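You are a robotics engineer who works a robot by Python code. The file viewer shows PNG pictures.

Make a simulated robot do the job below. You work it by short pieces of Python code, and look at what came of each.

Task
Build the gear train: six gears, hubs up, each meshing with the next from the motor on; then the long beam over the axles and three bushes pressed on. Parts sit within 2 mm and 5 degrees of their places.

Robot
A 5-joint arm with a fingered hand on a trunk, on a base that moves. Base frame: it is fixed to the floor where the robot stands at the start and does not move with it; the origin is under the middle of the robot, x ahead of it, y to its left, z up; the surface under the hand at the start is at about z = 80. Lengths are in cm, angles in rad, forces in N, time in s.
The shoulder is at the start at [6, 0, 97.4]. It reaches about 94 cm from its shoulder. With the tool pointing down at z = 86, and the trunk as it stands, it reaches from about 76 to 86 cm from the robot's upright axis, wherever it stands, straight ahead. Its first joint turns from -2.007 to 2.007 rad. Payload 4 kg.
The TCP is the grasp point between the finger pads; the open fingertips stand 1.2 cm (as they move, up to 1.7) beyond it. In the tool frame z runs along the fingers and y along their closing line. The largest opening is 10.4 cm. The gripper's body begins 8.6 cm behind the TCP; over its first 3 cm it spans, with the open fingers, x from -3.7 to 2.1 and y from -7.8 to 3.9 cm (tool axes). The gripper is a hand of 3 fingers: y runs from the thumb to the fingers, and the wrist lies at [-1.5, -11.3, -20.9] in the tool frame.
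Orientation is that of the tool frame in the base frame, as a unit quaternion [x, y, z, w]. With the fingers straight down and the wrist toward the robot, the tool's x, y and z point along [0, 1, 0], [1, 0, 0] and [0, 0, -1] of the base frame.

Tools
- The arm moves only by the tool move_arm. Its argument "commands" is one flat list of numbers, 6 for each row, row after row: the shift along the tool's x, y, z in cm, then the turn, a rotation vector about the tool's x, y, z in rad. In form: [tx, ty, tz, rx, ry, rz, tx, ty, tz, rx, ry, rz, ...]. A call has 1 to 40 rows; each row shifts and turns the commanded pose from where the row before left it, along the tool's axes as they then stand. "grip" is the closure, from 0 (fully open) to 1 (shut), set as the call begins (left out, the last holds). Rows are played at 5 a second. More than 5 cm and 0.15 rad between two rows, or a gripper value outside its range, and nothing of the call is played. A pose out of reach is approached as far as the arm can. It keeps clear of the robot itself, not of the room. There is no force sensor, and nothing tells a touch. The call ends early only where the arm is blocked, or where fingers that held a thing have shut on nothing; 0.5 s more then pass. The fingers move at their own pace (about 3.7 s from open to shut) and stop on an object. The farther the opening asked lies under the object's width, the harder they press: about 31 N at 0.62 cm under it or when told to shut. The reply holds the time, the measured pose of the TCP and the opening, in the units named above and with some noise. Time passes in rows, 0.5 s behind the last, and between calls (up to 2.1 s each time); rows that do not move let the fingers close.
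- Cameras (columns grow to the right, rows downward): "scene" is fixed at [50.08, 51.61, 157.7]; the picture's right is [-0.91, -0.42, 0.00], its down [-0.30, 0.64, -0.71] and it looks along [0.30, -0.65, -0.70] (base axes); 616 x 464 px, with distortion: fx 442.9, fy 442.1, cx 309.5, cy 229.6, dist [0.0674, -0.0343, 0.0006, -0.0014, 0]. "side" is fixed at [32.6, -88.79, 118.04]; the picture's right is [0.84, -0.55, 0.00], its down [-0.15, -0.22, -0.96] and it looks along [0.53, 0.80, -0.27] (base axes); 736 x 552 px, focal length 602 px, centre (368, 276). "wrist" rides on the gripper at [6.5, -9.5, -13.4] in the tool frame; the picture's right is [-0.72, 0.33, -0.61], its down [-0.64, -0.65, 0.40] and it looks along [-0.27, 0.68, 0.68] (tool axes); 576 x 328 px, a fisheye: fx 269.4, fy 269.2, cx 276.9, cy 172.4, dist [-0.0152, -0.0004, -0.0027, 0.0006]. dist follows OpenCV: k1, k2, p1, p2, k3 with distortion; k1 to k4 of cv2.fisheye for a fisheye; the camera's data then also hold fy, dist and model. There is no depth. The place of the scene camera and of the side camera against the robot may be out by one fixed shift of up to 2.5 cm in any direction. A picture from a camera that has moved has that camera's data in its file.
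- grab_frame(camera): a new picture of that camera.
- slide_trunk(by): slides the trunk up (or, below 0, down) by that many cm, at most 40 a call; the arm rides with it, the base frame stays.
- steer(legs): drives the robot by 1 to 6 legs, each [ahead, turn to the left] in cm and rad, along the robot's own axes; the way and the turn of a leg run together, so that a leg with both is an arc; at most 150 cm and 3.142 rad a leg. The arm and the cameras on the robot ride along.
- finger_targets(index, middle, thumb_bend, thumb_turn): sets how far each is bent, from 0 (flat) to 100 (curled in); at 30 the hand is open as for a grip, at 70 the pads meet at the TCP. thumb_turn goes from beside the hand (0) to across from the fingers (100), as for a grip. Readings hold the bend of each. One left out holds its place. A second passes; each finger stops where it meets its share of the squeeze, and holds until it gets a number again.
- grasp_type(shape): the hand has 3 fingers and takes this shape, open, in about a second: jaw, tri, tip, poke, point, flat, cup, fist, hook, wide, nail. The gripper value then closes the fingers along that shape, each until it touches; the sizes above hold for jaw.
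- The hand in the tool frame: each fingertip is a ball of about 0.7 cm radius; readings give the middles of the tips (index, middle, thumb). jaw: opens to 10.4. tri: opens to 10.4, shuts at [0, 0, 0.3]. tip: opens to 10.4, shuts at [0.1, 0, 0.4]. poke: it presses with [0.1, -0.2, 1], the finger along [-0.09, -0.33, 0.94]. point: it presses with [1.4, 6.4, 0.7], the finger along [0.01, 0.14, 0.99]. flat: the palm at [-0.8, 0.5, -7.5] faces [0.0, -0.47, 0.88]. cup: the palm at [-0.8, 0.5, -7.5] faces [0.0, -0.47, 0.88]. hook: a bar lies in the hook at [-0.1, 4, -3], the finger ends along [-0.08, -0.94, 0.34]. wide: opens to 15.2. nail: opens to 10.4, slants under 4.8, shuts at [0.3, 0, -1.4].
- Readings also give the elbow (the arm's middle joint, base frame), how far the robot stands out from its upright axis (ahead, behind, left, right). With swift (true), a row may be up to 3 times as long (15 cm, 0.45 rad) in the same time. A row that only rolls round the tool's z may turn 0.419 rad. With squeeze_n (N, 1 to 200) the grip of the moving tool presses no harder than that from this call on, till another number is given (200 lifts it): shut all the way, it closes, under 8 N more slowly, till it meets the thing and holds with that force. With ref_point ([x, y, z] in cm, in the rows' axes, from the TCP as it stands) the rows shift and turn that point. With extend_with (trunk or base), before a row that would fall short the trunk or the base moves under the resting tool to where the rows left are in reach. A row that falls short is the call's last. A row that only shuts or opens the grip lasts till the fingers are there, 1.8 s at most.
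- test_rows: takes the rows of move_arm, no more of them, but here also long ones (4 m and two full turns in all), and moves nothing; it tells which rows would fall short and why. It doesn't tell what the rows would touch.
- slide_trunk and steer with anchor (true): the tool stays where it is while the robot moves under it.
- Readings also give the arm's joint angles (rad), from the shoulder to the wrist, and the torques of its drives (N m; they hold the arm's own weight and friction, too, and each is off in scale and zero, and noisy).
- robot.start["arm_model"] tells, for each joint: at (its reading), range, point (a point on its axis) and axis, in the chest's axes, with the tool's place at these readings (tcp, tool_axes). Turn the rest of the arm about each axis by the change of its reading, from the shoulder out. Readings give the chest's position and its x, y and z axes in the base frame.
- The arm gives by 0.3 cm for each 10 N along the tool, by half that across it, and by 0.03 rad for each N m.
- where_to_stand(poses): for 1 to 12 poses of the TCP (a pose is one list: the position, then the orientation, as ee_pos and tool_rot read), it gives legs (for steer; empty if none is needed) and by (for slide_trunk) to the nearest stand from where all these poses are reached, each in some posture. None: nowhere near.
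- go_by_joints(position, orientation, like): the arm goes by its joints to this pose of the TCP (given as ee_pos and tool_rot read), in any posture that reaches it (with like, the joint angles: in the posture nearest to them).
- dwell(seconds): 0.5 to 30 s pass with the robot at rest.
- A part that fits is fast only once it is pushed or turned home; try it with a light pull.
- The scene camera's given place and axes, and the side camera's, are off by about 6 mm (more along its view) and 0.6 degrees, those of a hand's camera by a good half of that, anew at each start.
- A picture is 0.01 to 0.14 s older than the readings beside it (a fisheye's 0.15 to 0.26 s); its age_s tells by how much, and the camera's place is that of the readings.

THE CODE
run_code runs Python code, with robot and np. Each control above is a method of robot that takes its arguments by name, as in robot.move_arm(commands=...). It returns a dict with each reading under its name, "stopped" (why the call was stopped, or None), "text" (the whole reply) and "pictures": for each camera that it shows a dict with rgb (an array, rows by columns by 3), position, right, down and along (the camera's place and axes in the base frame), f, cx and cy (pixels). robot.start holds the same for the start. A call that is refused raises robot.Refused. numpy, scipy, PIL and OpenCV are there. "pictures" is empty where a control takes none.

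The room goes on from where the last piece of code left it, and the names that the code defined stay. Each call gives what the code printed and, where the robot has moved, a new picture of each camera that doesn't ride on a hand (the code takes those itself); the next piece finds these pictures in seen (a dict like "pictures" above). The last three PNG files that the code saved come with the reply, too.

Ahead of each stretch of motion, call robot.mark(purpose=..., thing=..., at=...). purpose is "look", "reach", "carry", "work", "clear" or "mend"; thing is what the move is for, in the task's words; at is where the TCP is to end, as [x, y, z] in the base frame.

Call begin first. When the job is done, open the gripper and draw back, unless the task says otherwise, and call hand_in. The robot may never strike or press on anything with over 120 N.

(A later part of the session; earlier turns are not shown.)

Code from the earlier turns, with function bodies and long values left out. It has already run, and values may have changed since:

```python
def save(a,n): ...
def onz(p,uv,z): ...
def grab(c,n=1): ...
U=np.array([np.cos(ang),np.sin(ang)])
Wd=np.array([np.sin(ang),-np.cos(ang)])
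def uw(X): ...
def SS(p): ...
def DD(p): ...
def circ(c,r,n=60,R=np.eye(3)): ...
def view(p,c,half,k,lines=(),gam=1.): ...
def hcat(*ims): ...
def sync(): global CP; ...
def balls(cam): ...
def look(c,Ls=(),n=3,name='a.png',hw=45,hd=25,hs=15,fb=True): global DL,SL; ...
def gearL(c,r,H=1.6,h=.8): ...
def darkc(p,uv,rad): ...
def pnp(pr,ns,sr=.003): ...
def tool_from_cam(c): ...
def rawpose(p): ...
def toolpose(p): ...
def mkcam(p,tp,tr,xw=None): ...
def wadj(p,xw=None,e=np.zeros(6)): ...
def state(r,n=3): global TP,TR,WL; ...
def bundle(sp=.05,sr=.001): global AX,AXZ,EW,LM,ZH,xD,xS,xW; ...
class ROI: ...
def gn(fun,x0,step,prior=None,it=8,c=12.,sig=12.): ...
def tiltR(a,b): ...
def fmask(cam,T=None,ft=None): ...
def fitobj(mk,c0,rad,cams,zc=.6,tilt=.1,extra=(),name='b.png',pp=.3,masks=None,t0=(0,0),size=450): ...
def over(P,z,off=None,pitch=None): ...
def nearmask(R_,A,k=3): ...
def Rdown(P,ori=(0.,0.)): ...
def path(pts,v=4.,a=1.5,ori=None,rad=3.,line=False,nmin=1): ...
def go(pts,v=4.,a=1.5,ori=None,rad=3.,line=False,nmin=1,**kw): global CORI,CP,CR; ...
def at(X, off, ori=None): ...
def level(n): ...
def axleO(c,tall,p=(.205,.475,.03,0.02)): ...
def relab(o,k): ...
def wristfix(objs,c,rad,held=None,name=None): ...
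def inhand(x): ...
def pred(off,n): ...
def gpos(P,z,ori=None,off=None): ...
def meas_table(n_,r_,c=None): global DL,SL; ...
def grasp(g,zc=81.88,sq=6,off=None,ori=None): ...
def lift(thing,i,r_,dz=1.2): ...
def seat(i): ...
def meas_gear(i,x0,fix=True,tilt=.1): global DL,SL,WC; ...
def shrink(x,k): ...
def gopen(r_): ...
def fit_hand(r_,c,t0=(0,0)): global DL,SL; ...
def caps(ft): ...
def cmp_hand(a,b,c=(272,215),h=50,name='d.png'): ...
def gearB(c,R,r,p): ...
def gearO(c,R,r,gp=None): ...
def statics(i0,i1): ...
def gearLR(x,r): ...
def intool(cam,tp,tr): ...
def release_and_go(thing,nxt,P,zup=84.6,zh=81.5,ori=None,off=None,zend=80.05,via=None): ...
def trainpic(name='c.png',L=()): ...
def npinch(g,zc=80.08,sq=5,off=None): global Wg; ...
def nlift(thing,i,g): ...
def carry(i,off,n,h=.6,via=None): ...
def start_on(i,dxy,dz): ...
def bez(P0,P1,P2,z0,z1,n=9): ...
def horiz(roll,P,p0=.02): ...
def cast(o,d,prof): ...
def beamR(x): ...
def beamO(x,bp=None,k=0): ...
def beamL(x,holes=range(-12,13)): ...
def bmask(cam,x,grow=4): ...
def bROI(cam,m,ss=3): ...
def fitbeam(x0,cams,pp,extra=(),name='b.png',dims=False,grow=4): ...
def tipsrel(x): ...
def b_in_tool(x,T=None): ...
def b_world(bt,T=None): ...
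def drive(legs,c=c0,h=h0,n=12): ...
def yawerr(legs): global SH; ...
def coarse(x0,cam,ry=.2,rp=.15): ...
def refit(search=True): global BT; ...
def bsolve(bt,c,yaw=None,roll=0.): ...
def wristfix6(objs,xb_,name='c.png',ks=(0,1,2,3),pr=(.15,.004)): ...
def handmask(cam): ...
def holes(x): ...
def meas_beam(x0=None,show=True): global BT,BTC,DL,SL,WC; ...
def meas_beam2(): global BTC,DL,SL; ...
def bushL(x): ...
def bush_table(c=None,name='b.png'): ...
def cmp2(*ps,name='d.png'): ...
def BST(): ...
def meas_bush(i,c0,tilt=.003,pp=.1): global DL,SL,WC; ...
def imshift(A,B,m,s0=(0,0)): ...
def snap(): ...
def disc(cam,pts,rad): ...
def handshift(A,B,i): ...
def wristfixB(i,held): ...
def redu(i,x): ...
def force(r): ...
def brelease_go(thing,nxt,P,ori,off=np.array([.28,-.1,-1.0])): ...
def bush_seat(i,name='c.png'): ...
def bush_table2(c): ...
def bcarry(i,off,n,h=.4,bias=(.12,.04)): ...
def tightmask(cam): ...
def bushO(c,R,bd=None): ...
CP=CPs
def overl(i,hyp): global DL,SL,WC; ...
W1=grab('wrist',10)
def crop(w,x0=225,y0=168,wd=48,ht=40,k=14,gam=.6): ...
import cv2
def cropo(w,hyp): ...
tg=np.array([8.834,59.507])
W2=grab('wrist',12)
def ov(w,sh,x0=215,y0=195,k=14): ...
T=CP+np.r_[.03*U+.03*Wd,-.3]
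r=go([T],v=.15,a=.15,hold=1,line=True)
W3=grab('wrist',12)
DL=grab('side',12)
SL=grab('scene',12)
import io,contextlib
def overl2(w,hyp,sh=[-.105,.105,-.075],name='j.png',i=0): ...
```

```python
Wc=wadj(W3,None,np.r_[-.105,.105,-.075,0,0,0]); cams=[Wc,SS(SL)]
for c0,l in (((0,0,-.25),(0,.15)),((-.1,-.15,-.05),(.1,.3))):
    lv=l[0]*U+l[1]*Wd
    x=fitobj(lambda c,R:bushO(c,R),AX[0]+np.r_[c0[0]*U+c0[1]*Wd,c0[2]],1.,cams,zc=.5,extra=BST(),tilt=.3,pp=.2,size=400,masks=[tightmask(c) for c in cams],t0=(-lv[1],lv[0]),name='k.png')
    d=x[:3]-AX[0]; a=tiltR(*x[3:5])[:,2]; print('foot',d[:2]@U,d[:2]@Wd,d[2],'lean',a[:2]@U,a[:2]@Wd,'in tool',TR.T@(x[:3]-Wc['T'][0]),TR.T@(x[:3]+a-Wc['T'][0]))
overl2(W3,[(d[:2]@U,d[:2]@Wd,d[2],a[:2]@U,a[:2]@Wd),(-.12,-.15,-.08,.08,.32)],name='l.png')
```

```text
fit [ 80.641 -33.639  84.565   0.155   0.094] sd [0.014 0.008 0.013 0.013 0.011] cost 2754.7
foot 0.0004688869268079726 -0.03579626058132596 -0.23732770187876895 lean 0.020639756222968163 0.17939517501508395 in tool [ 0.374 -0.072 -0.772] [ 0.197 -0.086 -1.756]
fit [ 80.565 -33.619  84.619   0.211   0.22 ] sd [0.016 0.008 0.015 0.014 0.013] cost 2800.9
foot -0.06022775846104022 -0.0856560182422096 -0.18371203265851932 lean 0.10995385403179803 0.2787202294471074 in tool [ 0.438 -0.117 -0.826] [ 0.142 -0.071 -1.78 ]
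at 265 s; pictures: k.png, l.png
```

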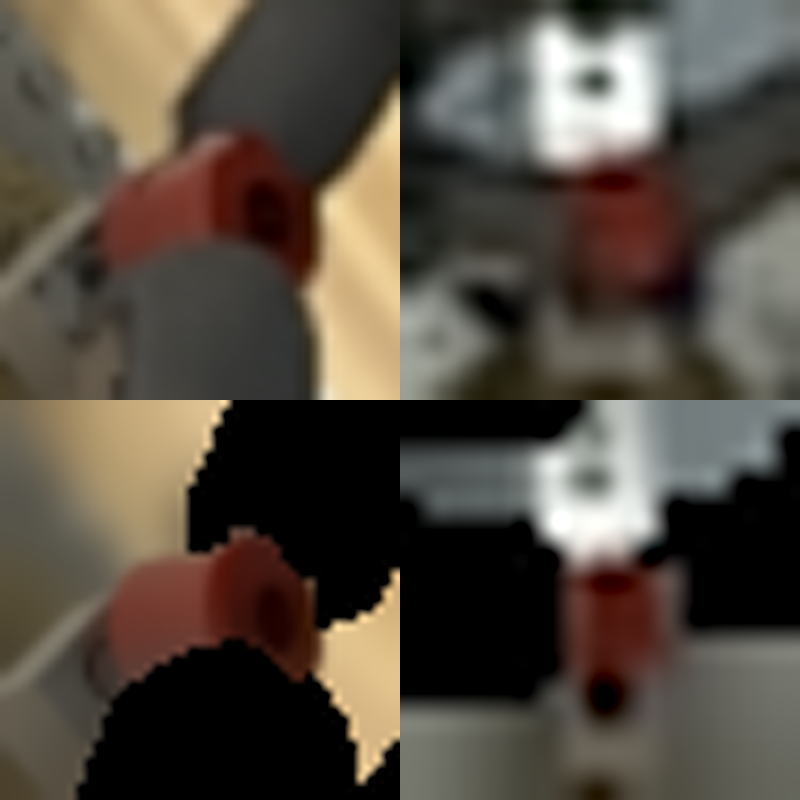

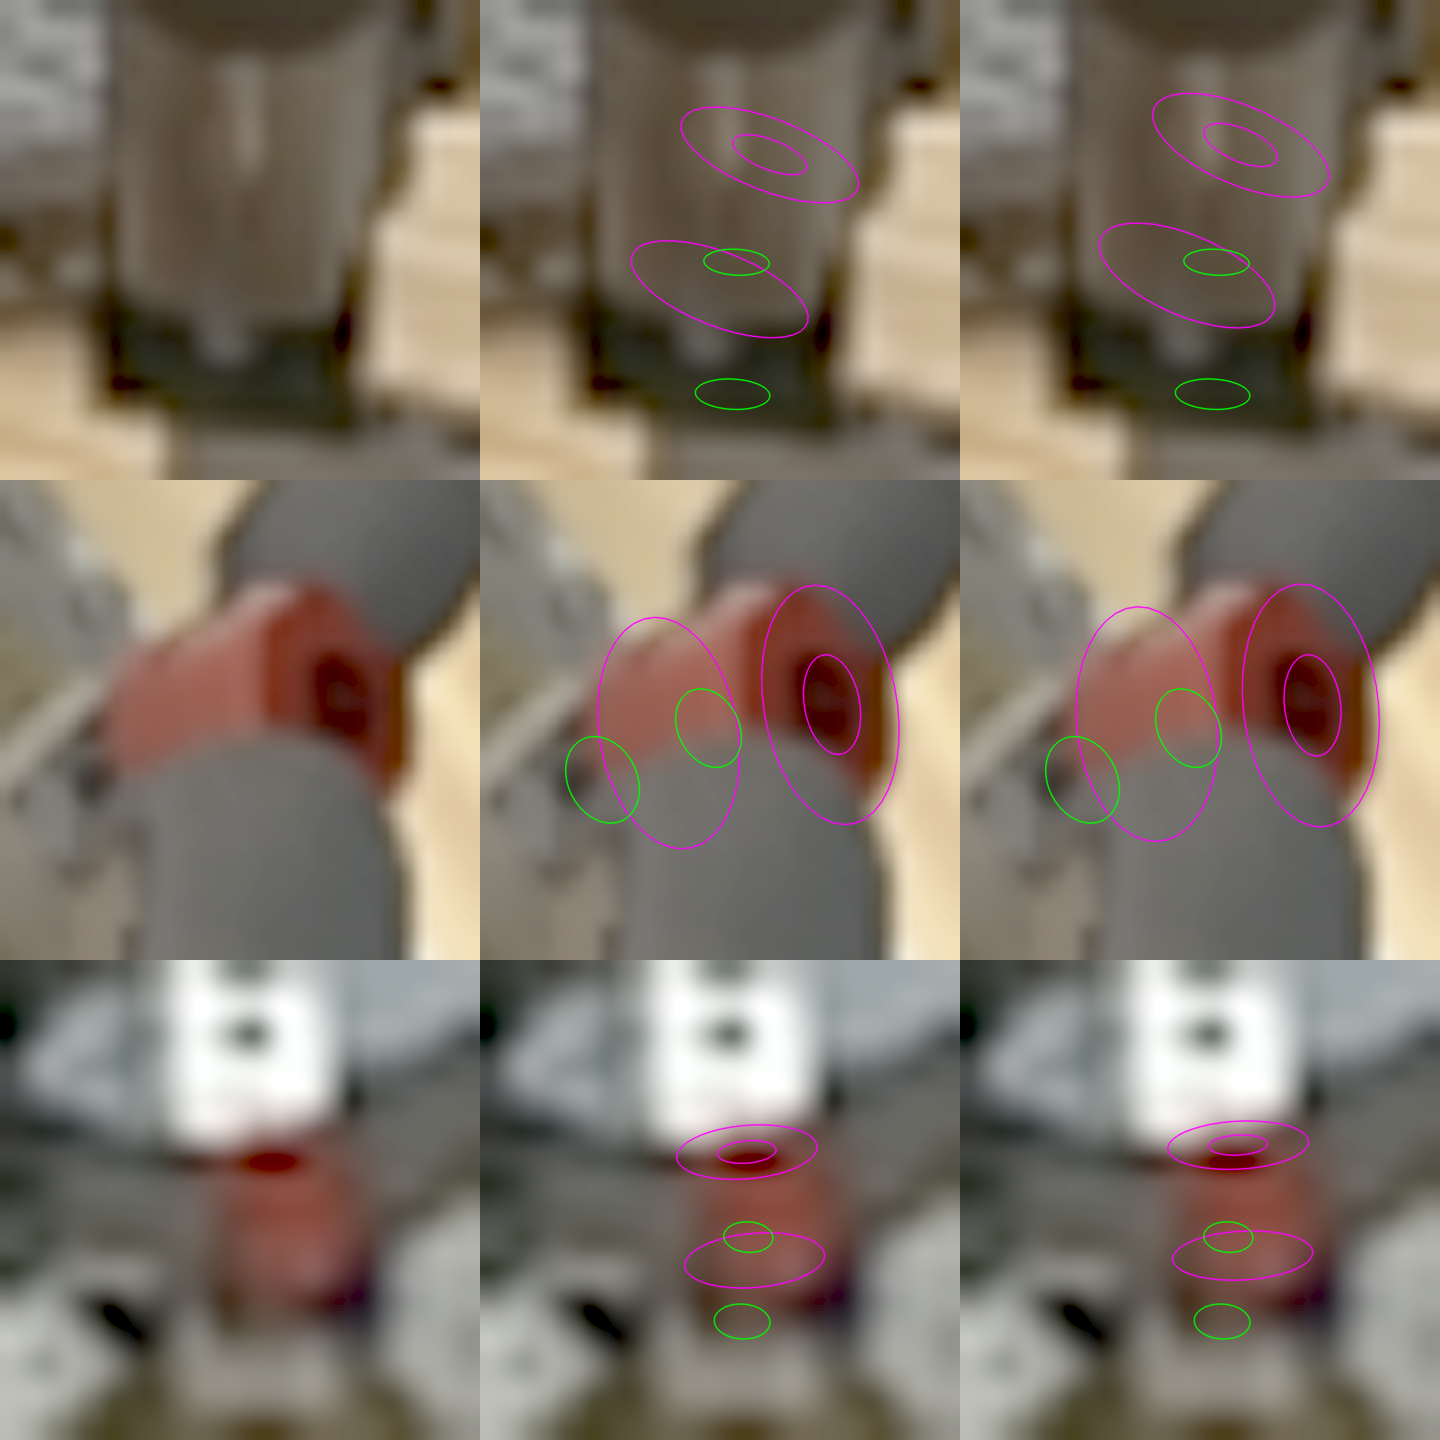

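```python
T=CP+np.r_[-.01*U-.15*Wd,.03]
robot.mark(purpose='mend',thing='third bush',at=list(T))
r=go([T],v=.06,a=.06,hold=2,line=True); f=force(r)
print('left',tg-uw(TP)[0])
W4=grab('wrist',12); W4['r']=WL['r']; DL=grab('side',12);SL=grab('scene',12)
overl2(W4,[(0,0,-.3,0,.08),(0,0,-.45,0,0)],name='m.png')
```

```text
t 266.6 stop None cmd [ 81.042 -33.734  83.81 ] tcp [ 80.926 -33.842  83.871] ee [80.9, -33.85, 83.86] err(tool) [-0.009 -0.158 -0.063] rot [0.0016, 0.0004, -0.0004]
  gap 0.66 bend [74.0, 100.0, 50.0, 100.0] tips [[0.25, 1.03, -1.37], [-0.88, -0.26, -5.67], [0.15, -1.34, -1.63]] q [-1.201, 0.122, 0.0, 2.367, 0.0, -0.005, 0.007] tq [-0.5, -8.89, -0.27, -4.04, 0.04, -0.06, 0.0] chest [43.01, -60.33, 97.35]
dtq [-0.31  0.34 -0.18  1.63  0.02  0.63  0.02] ~N 2.4 lag z 0.061
left [0.087 0.103]
at 267 s; pictures: scene, side, m.png
```

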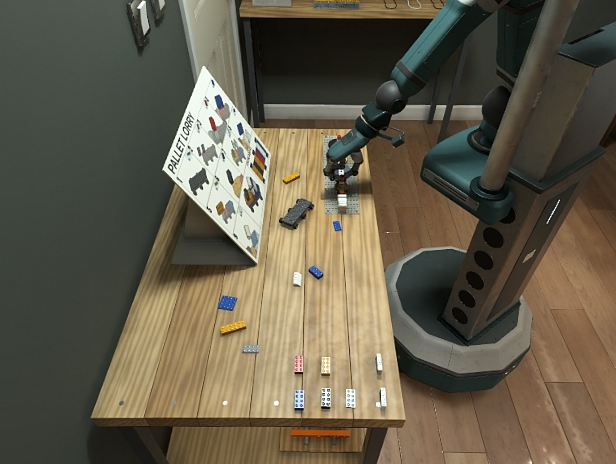

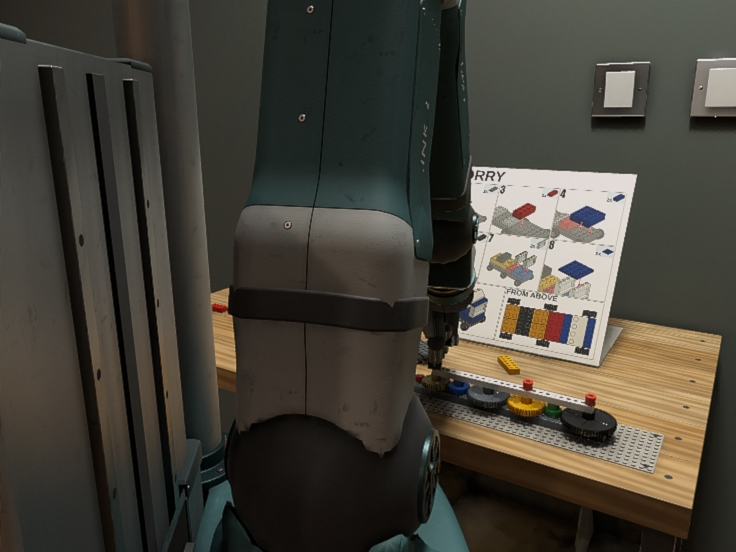

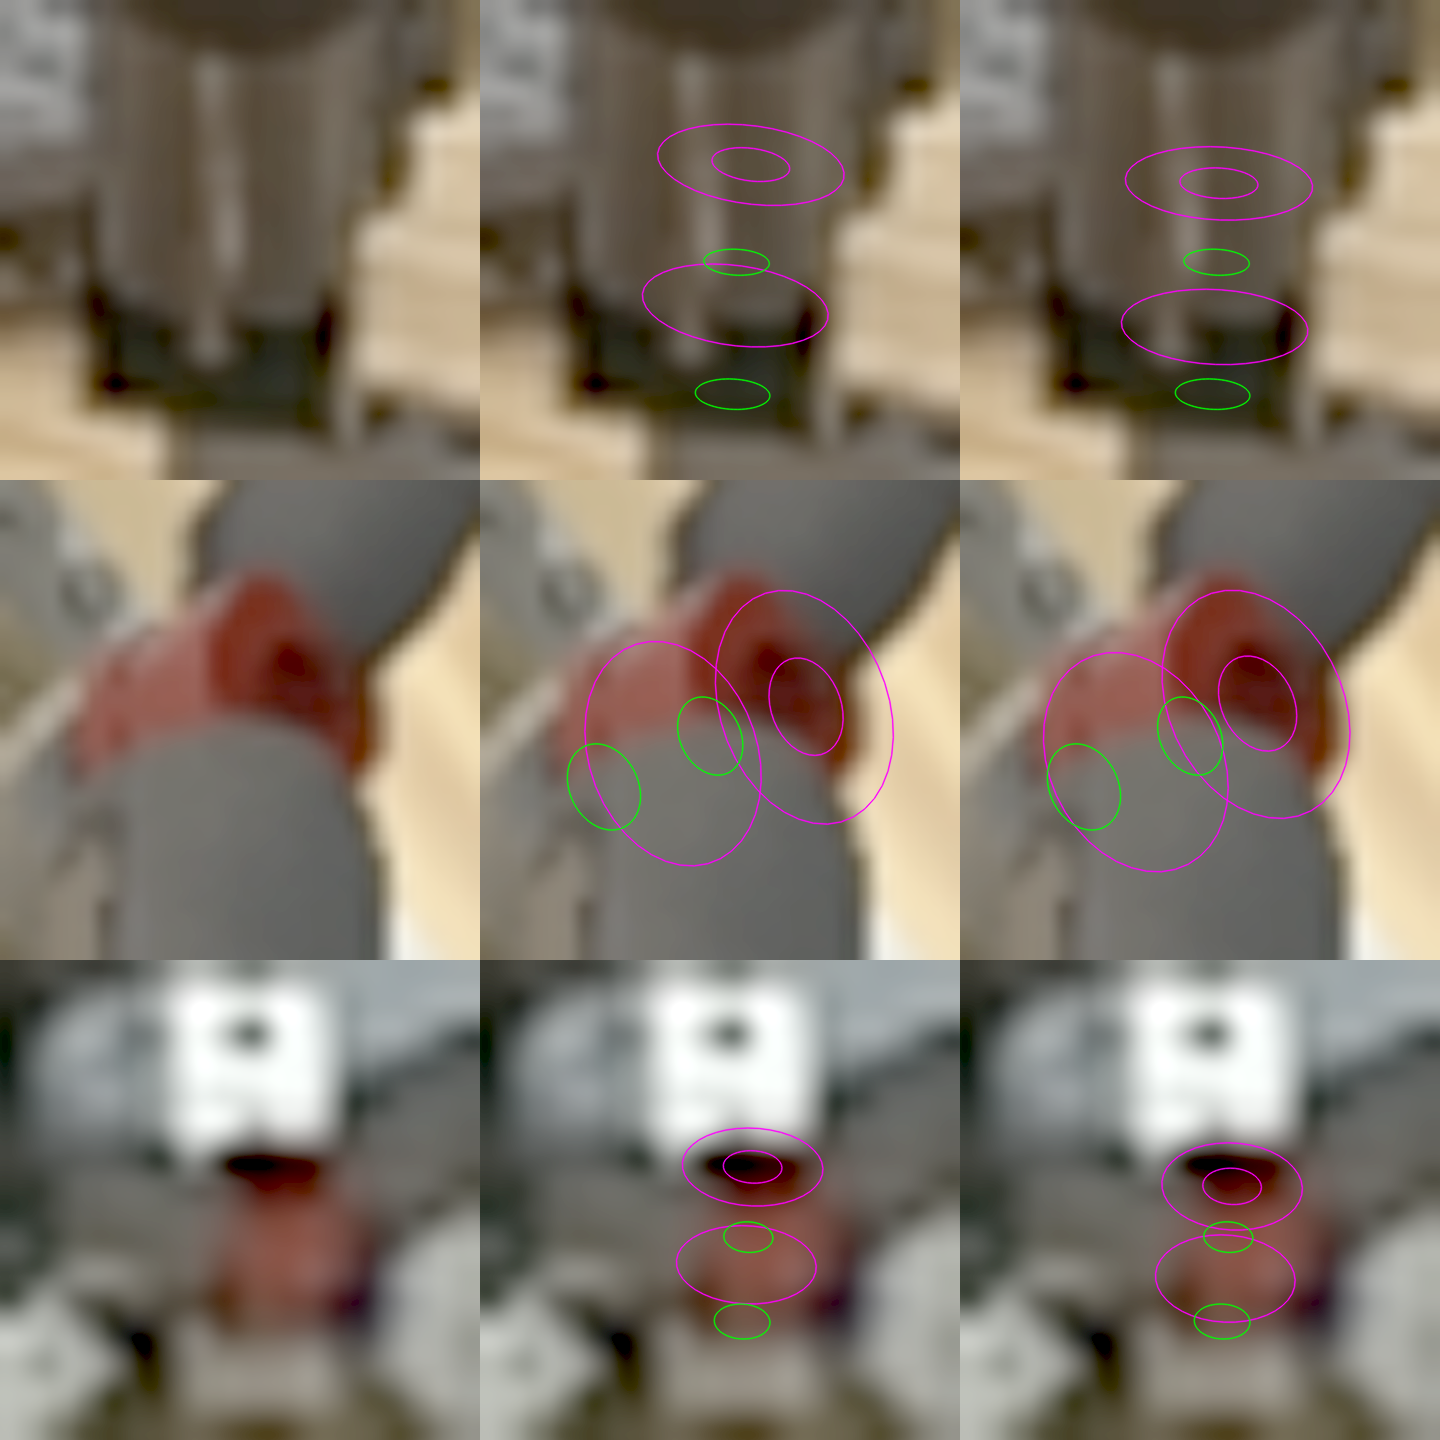

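```python
def pin(w):
    f=w['f32']; sub=f[185:215,215:240].min(-1); wt=np.clip(sub-np.percentile(sub,90),0,None); 
    yy,xx=np.mgrid[185:215,215:240]; k=np.unravel_index(cv2.GaussianBlur(sub,(0,0),2)[8:].argmax(),sub[8:].shape); cy,cx=k[0]+8+185,k[1]+215
    wt=np.clip(sub-60,0,None)*(((yy-cy)**2+(xx-cx)**2)<25); return np.array([(wt*xx).sum(),(wt*yy).sum()])/wt.sum()
sh0=np.array([-.105,.105,-.075])
for w in (W1,W2,W3,W4):
    cam=wadj(w,None,np.r_[sh0,0,0,0]); p=pin(w); X=onz(cam,p,83.0); X=np.ravel(X); print(p.round(2),uw(X)[0]-uw(AX[0])[0])
save(np.vstack([ov(W3,sh0),ov(W4,sh0)]),'n.png')
```

```text
[225.94 200.42] [-0.378 -2.513]
[224.77 200.69] [-0.293 -2.495]
[228.55 198.32] [-0.497 -2.467]
[230.29 198.55] [-0.447 -2.559]
foot -0.027 0.069 -0.52
foot -0.08 -0.105 -0.517
at 267 s; pictures: n.png
```

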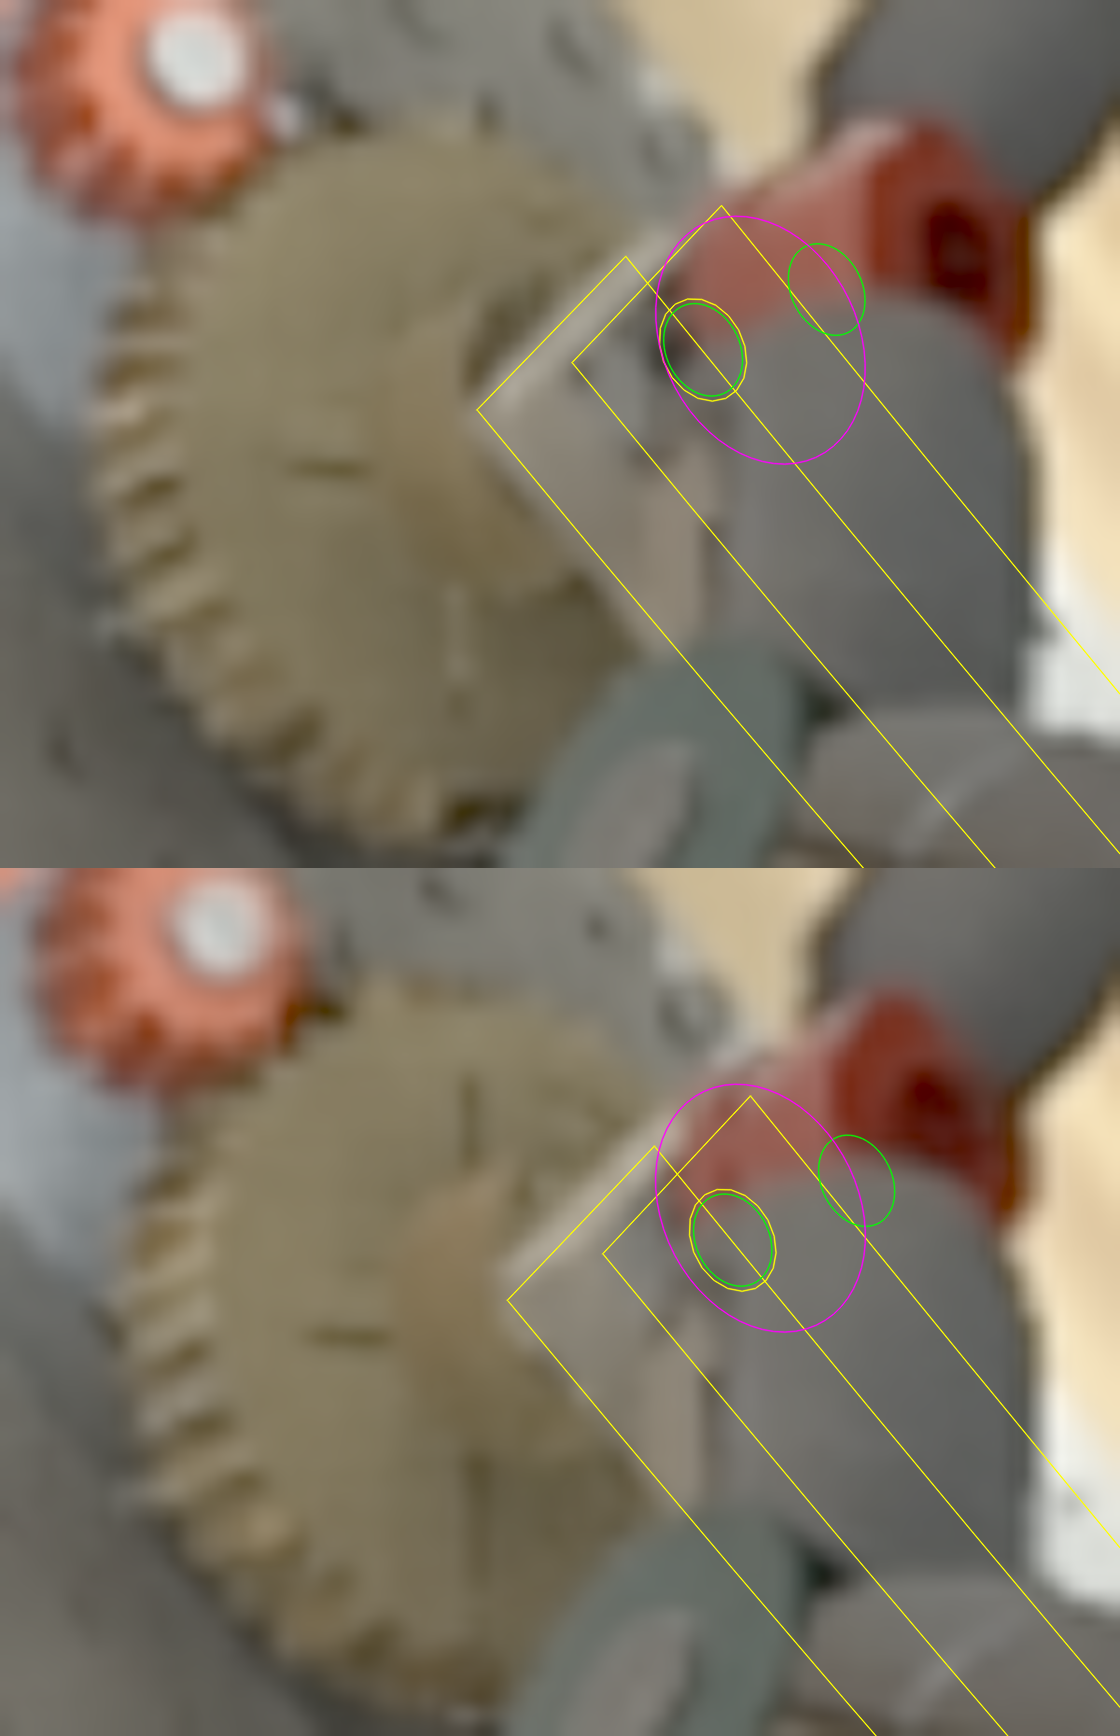

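```python
T=CP+np.r_[.01*Wd,0]; T[2]=83.35
robot.mark(purpose='work',thing='third bush',at=[T[0],T[1],82.85])
r=go([T],v=.2,a=.2,hold=1,line=True); f=force(r)
print('left',tg-uw(TP)[0])
W5=grab('wrist',12); W5['r']=WL['r']; DL=grab('side',12);SL=grab('scene',12)
overl2(W5,[(0,0,-.6,0,0),(0,0,-.85,0,0)],name='o.png'); save(ov(W5,sh0),'p.png')
```

```text
t 267.7 stop None cmd [ 81.046 -33.743  83.35 ] tcp [ 80.897 -33.86   83.428] ee [80.88, -33.91, 83.44] err(tool) [ 0.005 -0.189 -0.08 ] rot [0.0014, 0.0008, -0.0022]
  gap 0.65 bend [74.0, 100.0, 50.0, 100.0] tips [[0.25, 1.03, -1.37], [-0.88, -0.26, -5.67], [0.15, -1.34, -1.63]] q [-1.203, 0.134, 0.0, 2.37, 0.0, -0.021, 0.007] tq [-0.83, -8.85, -0.15, -3.36, 0.05, 0.22, -0.01] chest [43.01, -60.33, 97.35]
dtq [-0.64  0.38 -0.06  2.31  0.03  0.91  0.01] ~N 3.3 lag z 0.078
left [0.121 0.099]
foot -0.114 -0.101 -0.96
at 268 s; pictures: scene, side, o.png, p.png
```

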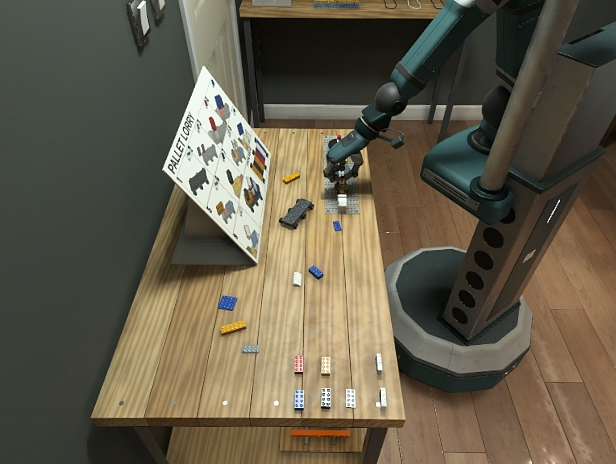

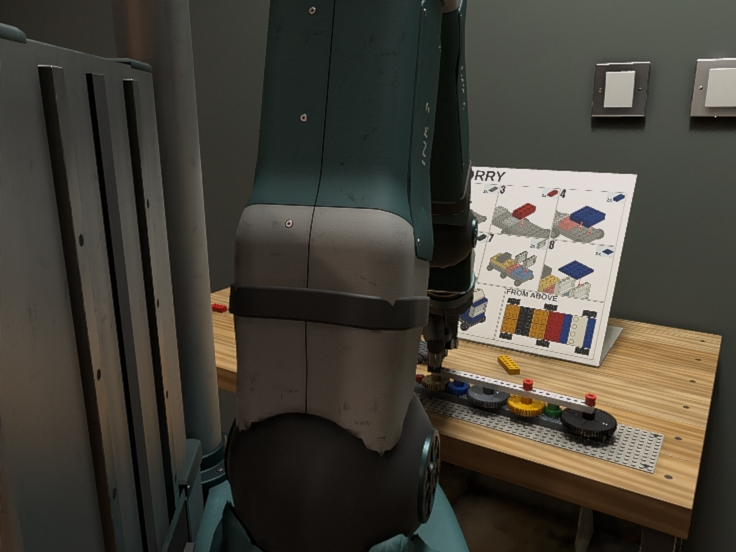

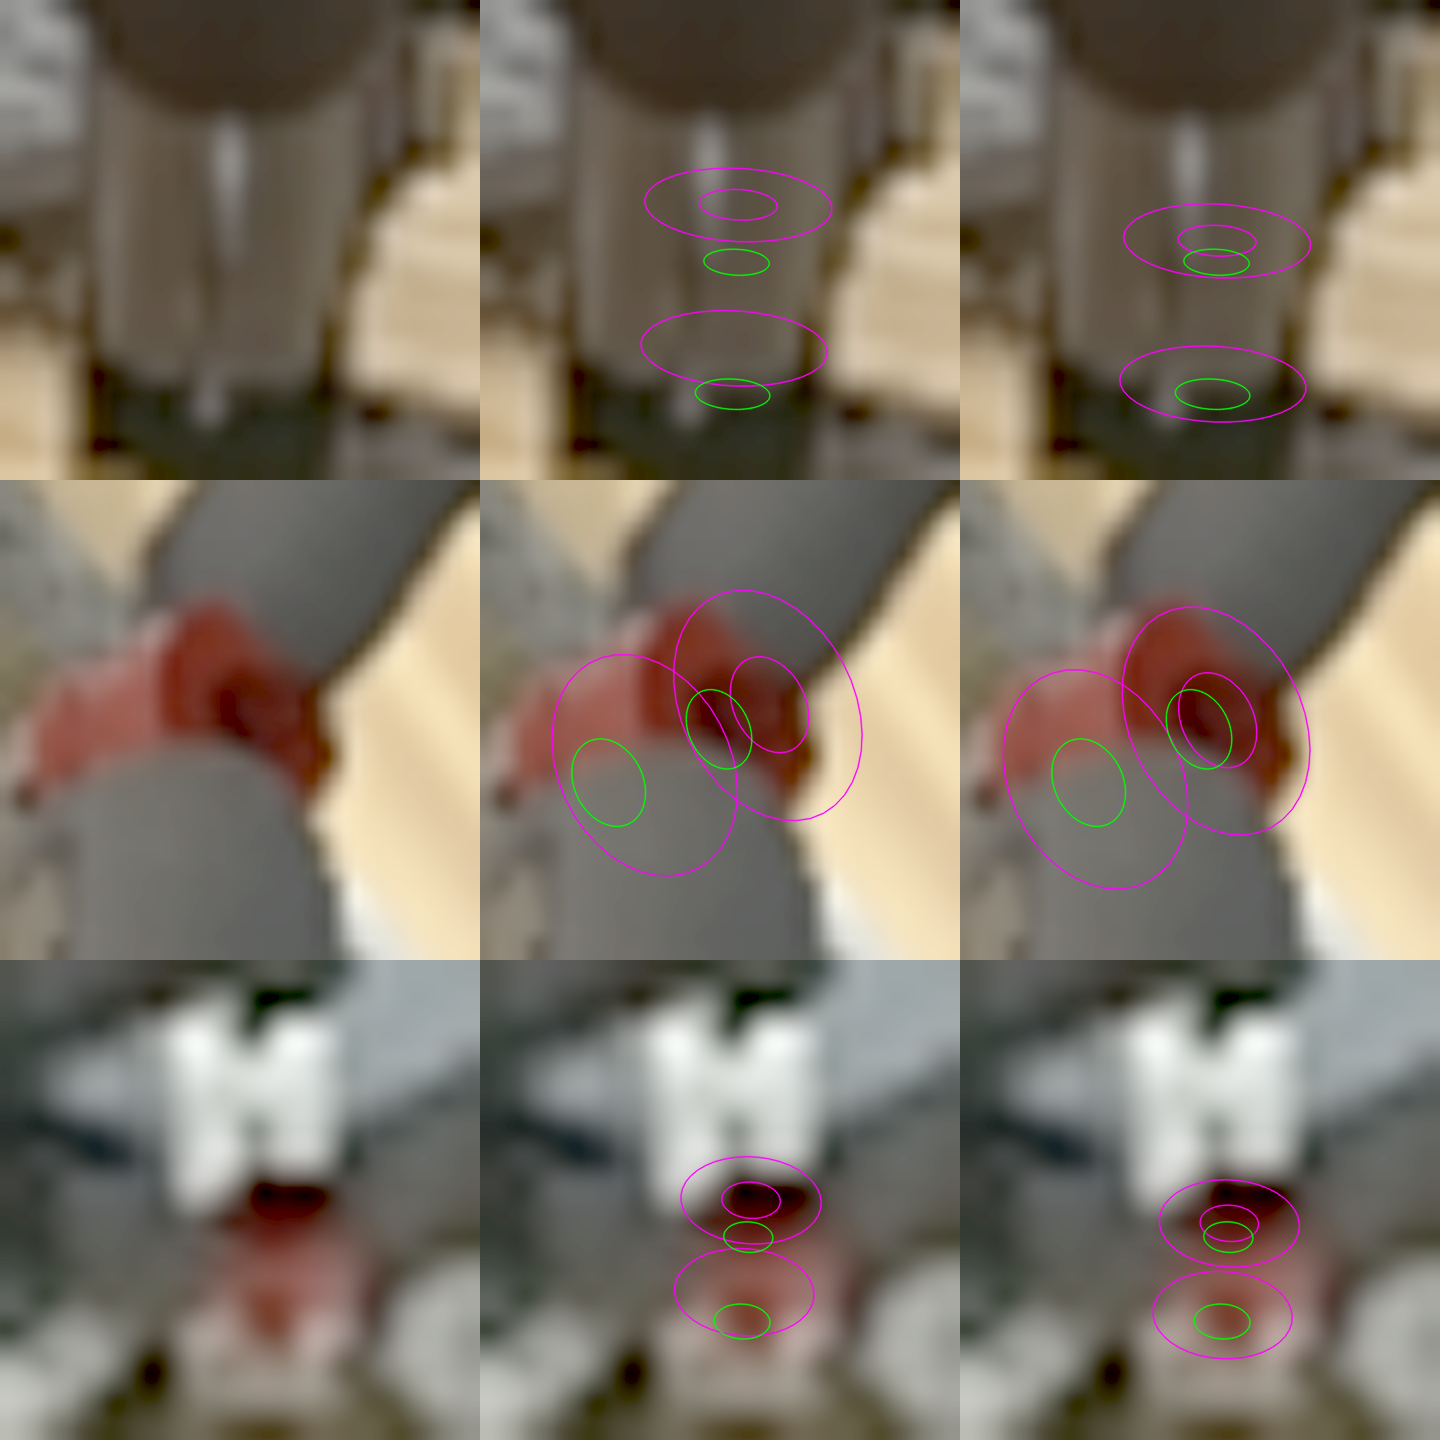

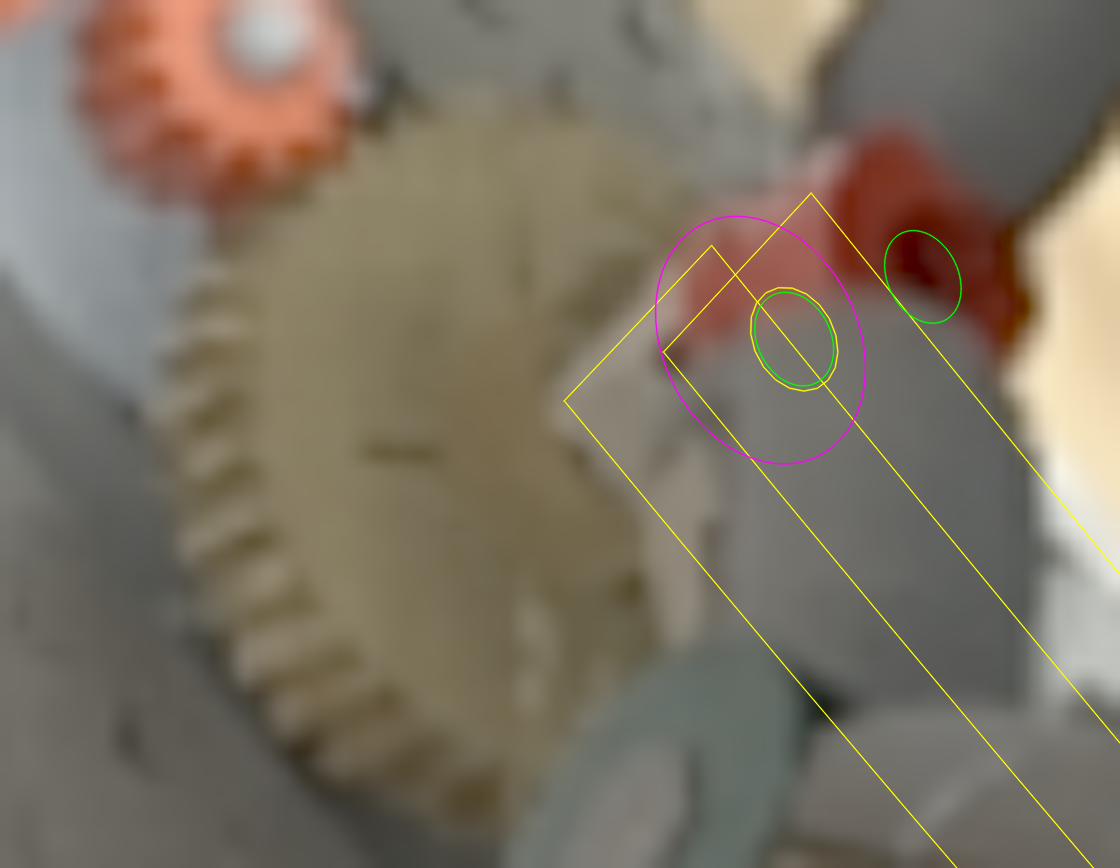

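```python
T=CP+np.r_[.04*Wd,0]; T[2]=82.8
r=go([T],v=.3,a=.3,hold=2,line=True,squeeze_n=12,grip=1.0); f=force(r)
print('left',tg-uw(TP)[0])
W6=grab('wrist',12); W6['r']=WL['r']; DL=grab('side',8);SL=grab('scene',12)
overl2(W6,[(0,0,-.8,0,0),(0,0,-.92,0,0)],name='o.png'); save(ov(W6,sh0),'p.png')
```

```text
t 268.8 stop None cmd [ 81.063 -33.779  82.8  ] tcp [ 81.001 -33.734  83.256] ee [80.99, -33.72, 83.26] err(tool) [ 0.076 -0.013 -0.456] rot [-0.0023, -0.0003, -0.0032]
  gap 0.7 bend [75.0, 100.0, 50.0, 100.0] tips [[0.31, 0.89, -1.4], [-0.91, -0.16, -5.84], [0.15, -1.34, -1.63]] q [-1.201, 0.141, 0.0, 2.37, 0.0, -0.031, 0.005] tq [0.88, -6.52, -0.11, -1.33, 0.05, 0.85, -0.18] chest [42.96, -60.32, 97.35]
dtq [ 1.07  2.71 -0.02  4.34  0.03  1.54 -0.16] ~N 8.6 lag z 0.456
left [-0.027  0.17 ]
foot 0.031 -0.172 -1.133
at 269 s; pictures: scene, side, o.png, p.png
```

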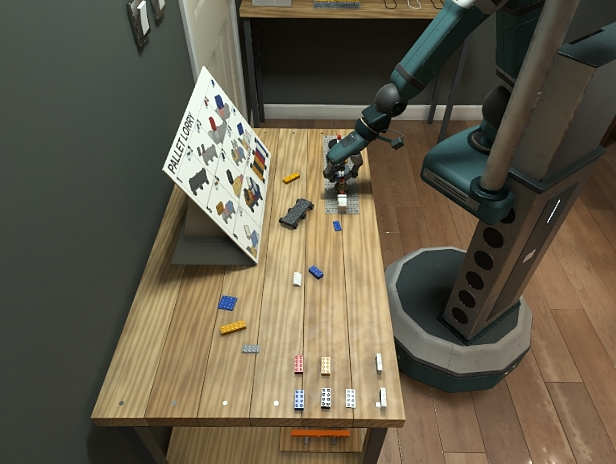

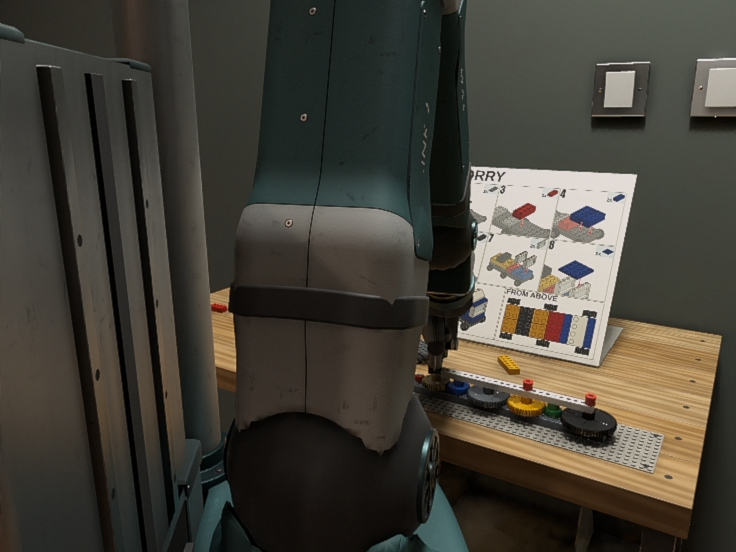

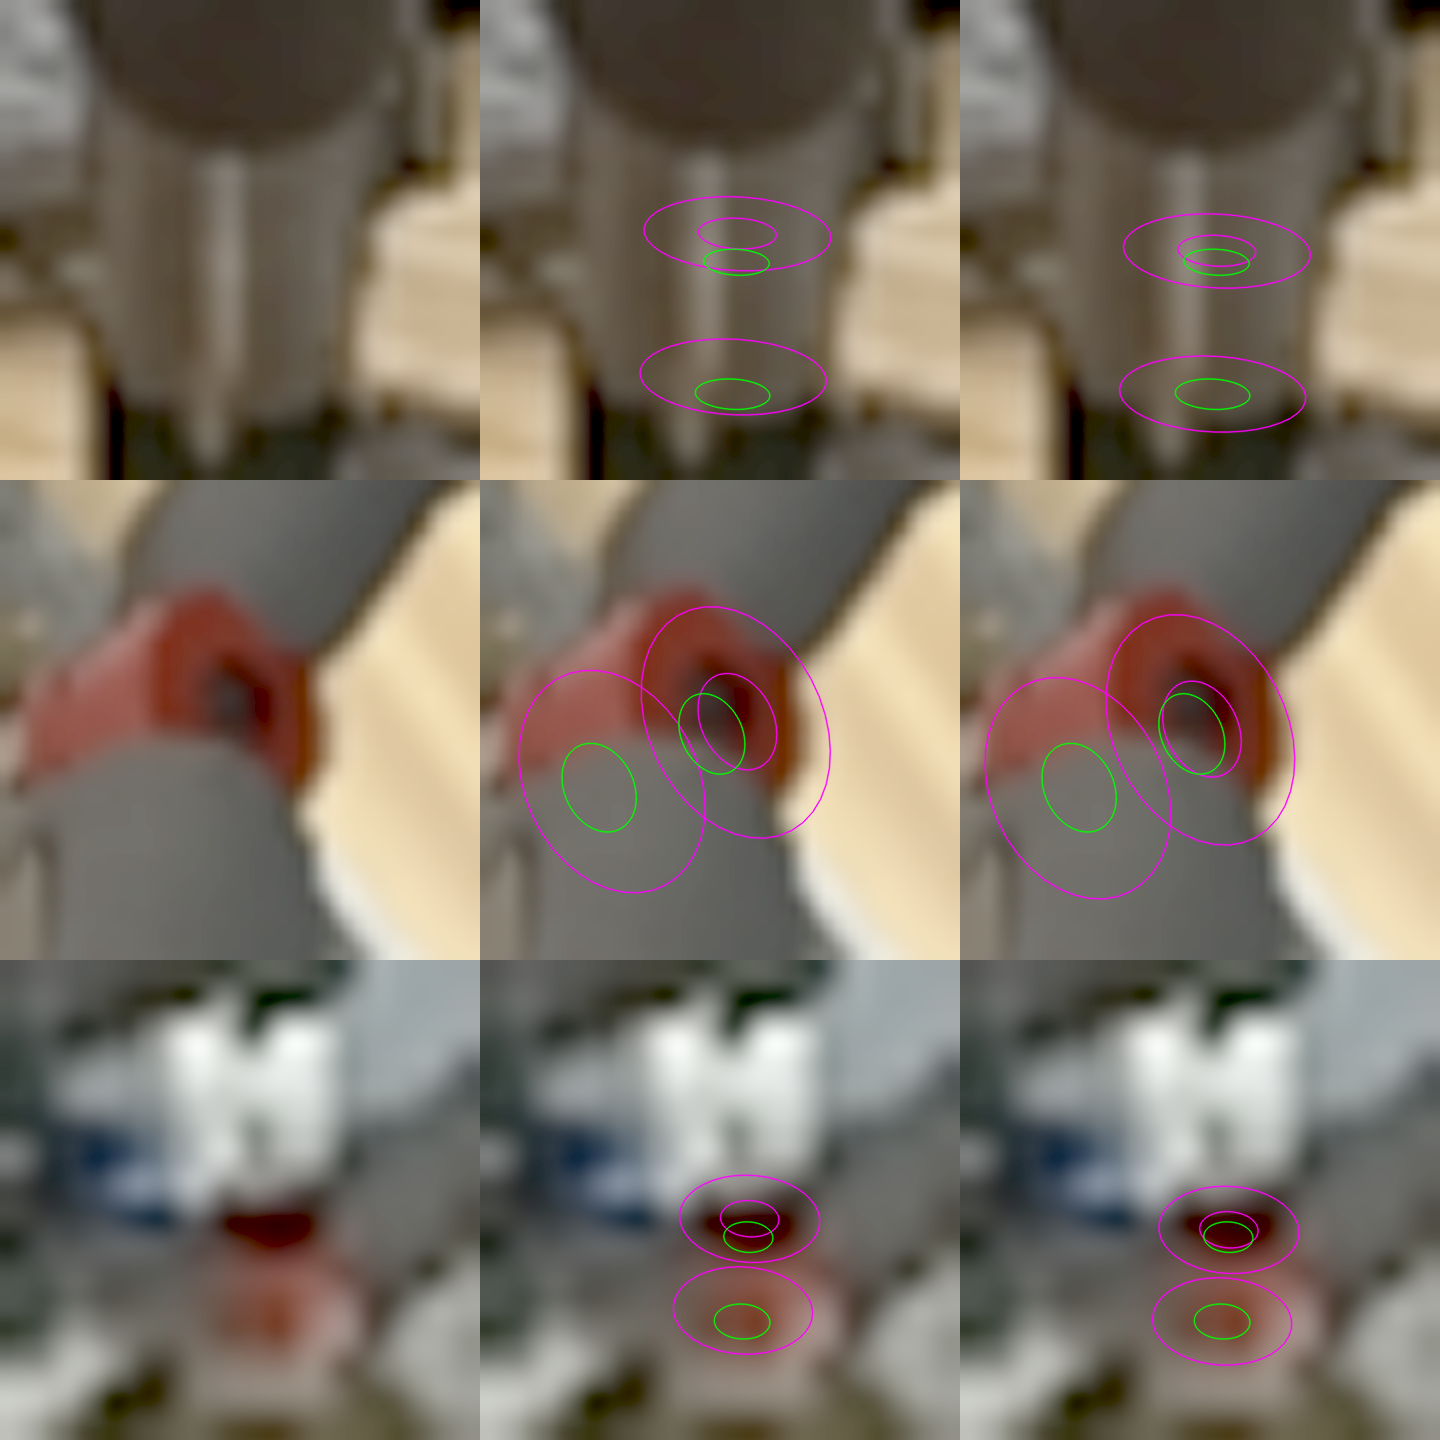

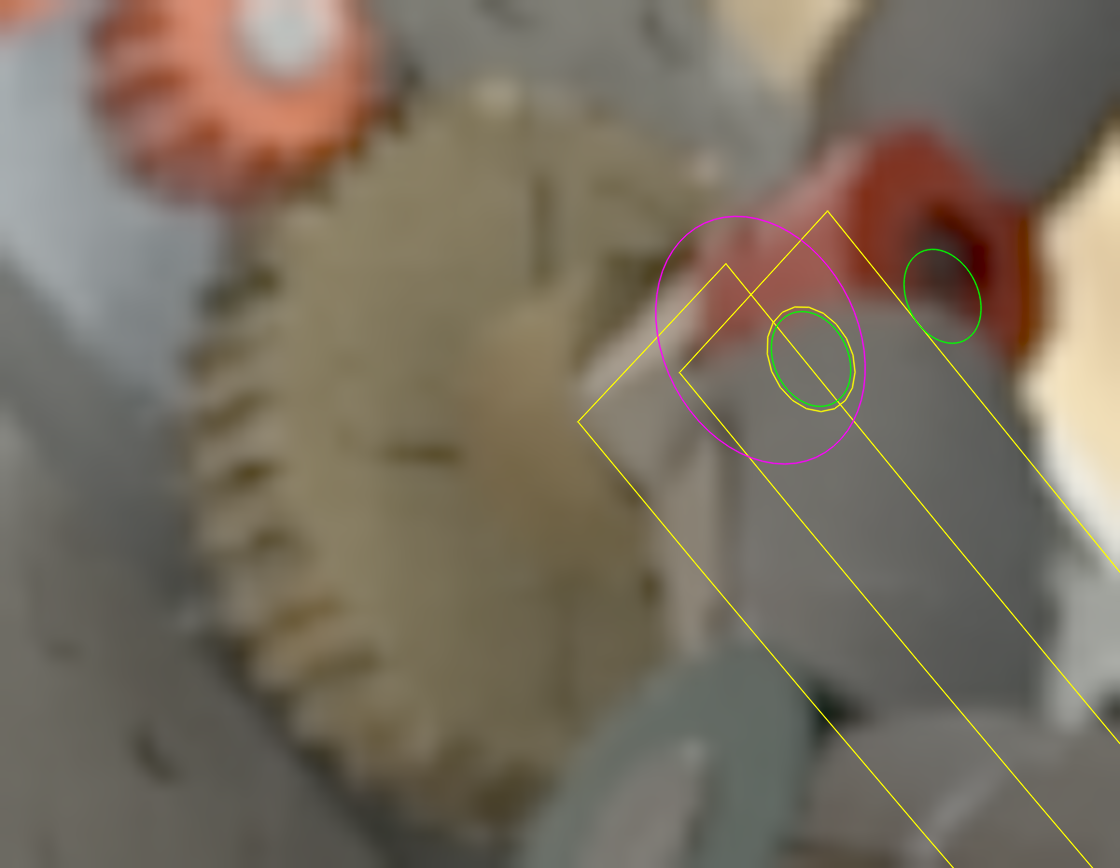

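```python
r=go([[CP[0],CP[1],82.7]],v=.3,a=.3,hold=0,line=True); force(r)
robot.mark(purpose='work',thing='third bush',at=[CP[0],CP[1],83.55])
r=go([[CP[0],CP[1],83.55]],v=.4,a=.3,hold=1,line=True,squeeze_n=8,grip=1.0); force(r)
W7=grab('wrist',12); W7['r']=WL['r']; DL=grab('side',8);SL=grab('scene',12)
save(np.vstack([ov(W6,sh0),ov(W7,sh0)]),'p.png')
```

```text
t 269.1 stop None cmd [ 81.063 -33.779  82.7  ] tcp [ 81.013 -33.732  83.243] ee [81.0, -33.72, 83.24] err(tool) [ 0.07  -0.001 -0.543] rot [-0.0039, -0.0006, -0.0032]
  gap 0.71 bend [75.0, 100.0, 50.0, 100.0] tips [[0.31, 0.89, -1.4], [-0.91, -0.16, -5.84], [0.15, -1.34, -1.63]] q [-1.201, 0.141, 0.0, 2.37, 0.0, -0.033, 0.005] tq [1.46, -5.2, -0.11, -1.19, 0.05, 0.78, -0.24] chest [42.95, -60.33, 97.35]
dtq [ 1.65  4.03 -0.02  4.48  0.03  1.47 -0.22] ~N 10.4 lag z 0.543
t 270.2 stop None cmd [ 81.063 -33.779  83.55 ] tcp [ 81.01  -33.791  83.535] ee [80.99, -33.81, 83.54] err(tool) [ 0.024 -0.049  0.014] rot [0.0034, -0.0016, -0.0031]
  gap 0.66 bend [74.0, 100.0, 50.0, 100.0] tips [[0.26, 0.99, -1.28], [-0.91, -0.16, -5.84], [0.15, -1.34, -1.63]] q [-1.199, 0.133, 0.0, 2.368, 0.0, -0.016, 0.003] tq [1.35, -10.51, -0.25, -5.07, 0.06, -0.25, -0.12] chest [43.02, -60.28, 97.33]
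dtq [ 1.54 -1.28 -0.16  0.6   0.04  0.44 -0.1 ] ~N -0.8 lag z -0.015
foot 0.031 -0.172 -1.133
foot 0.018 -0.117 -0.853
at 270 s; pictures: scene, side, p.png
```

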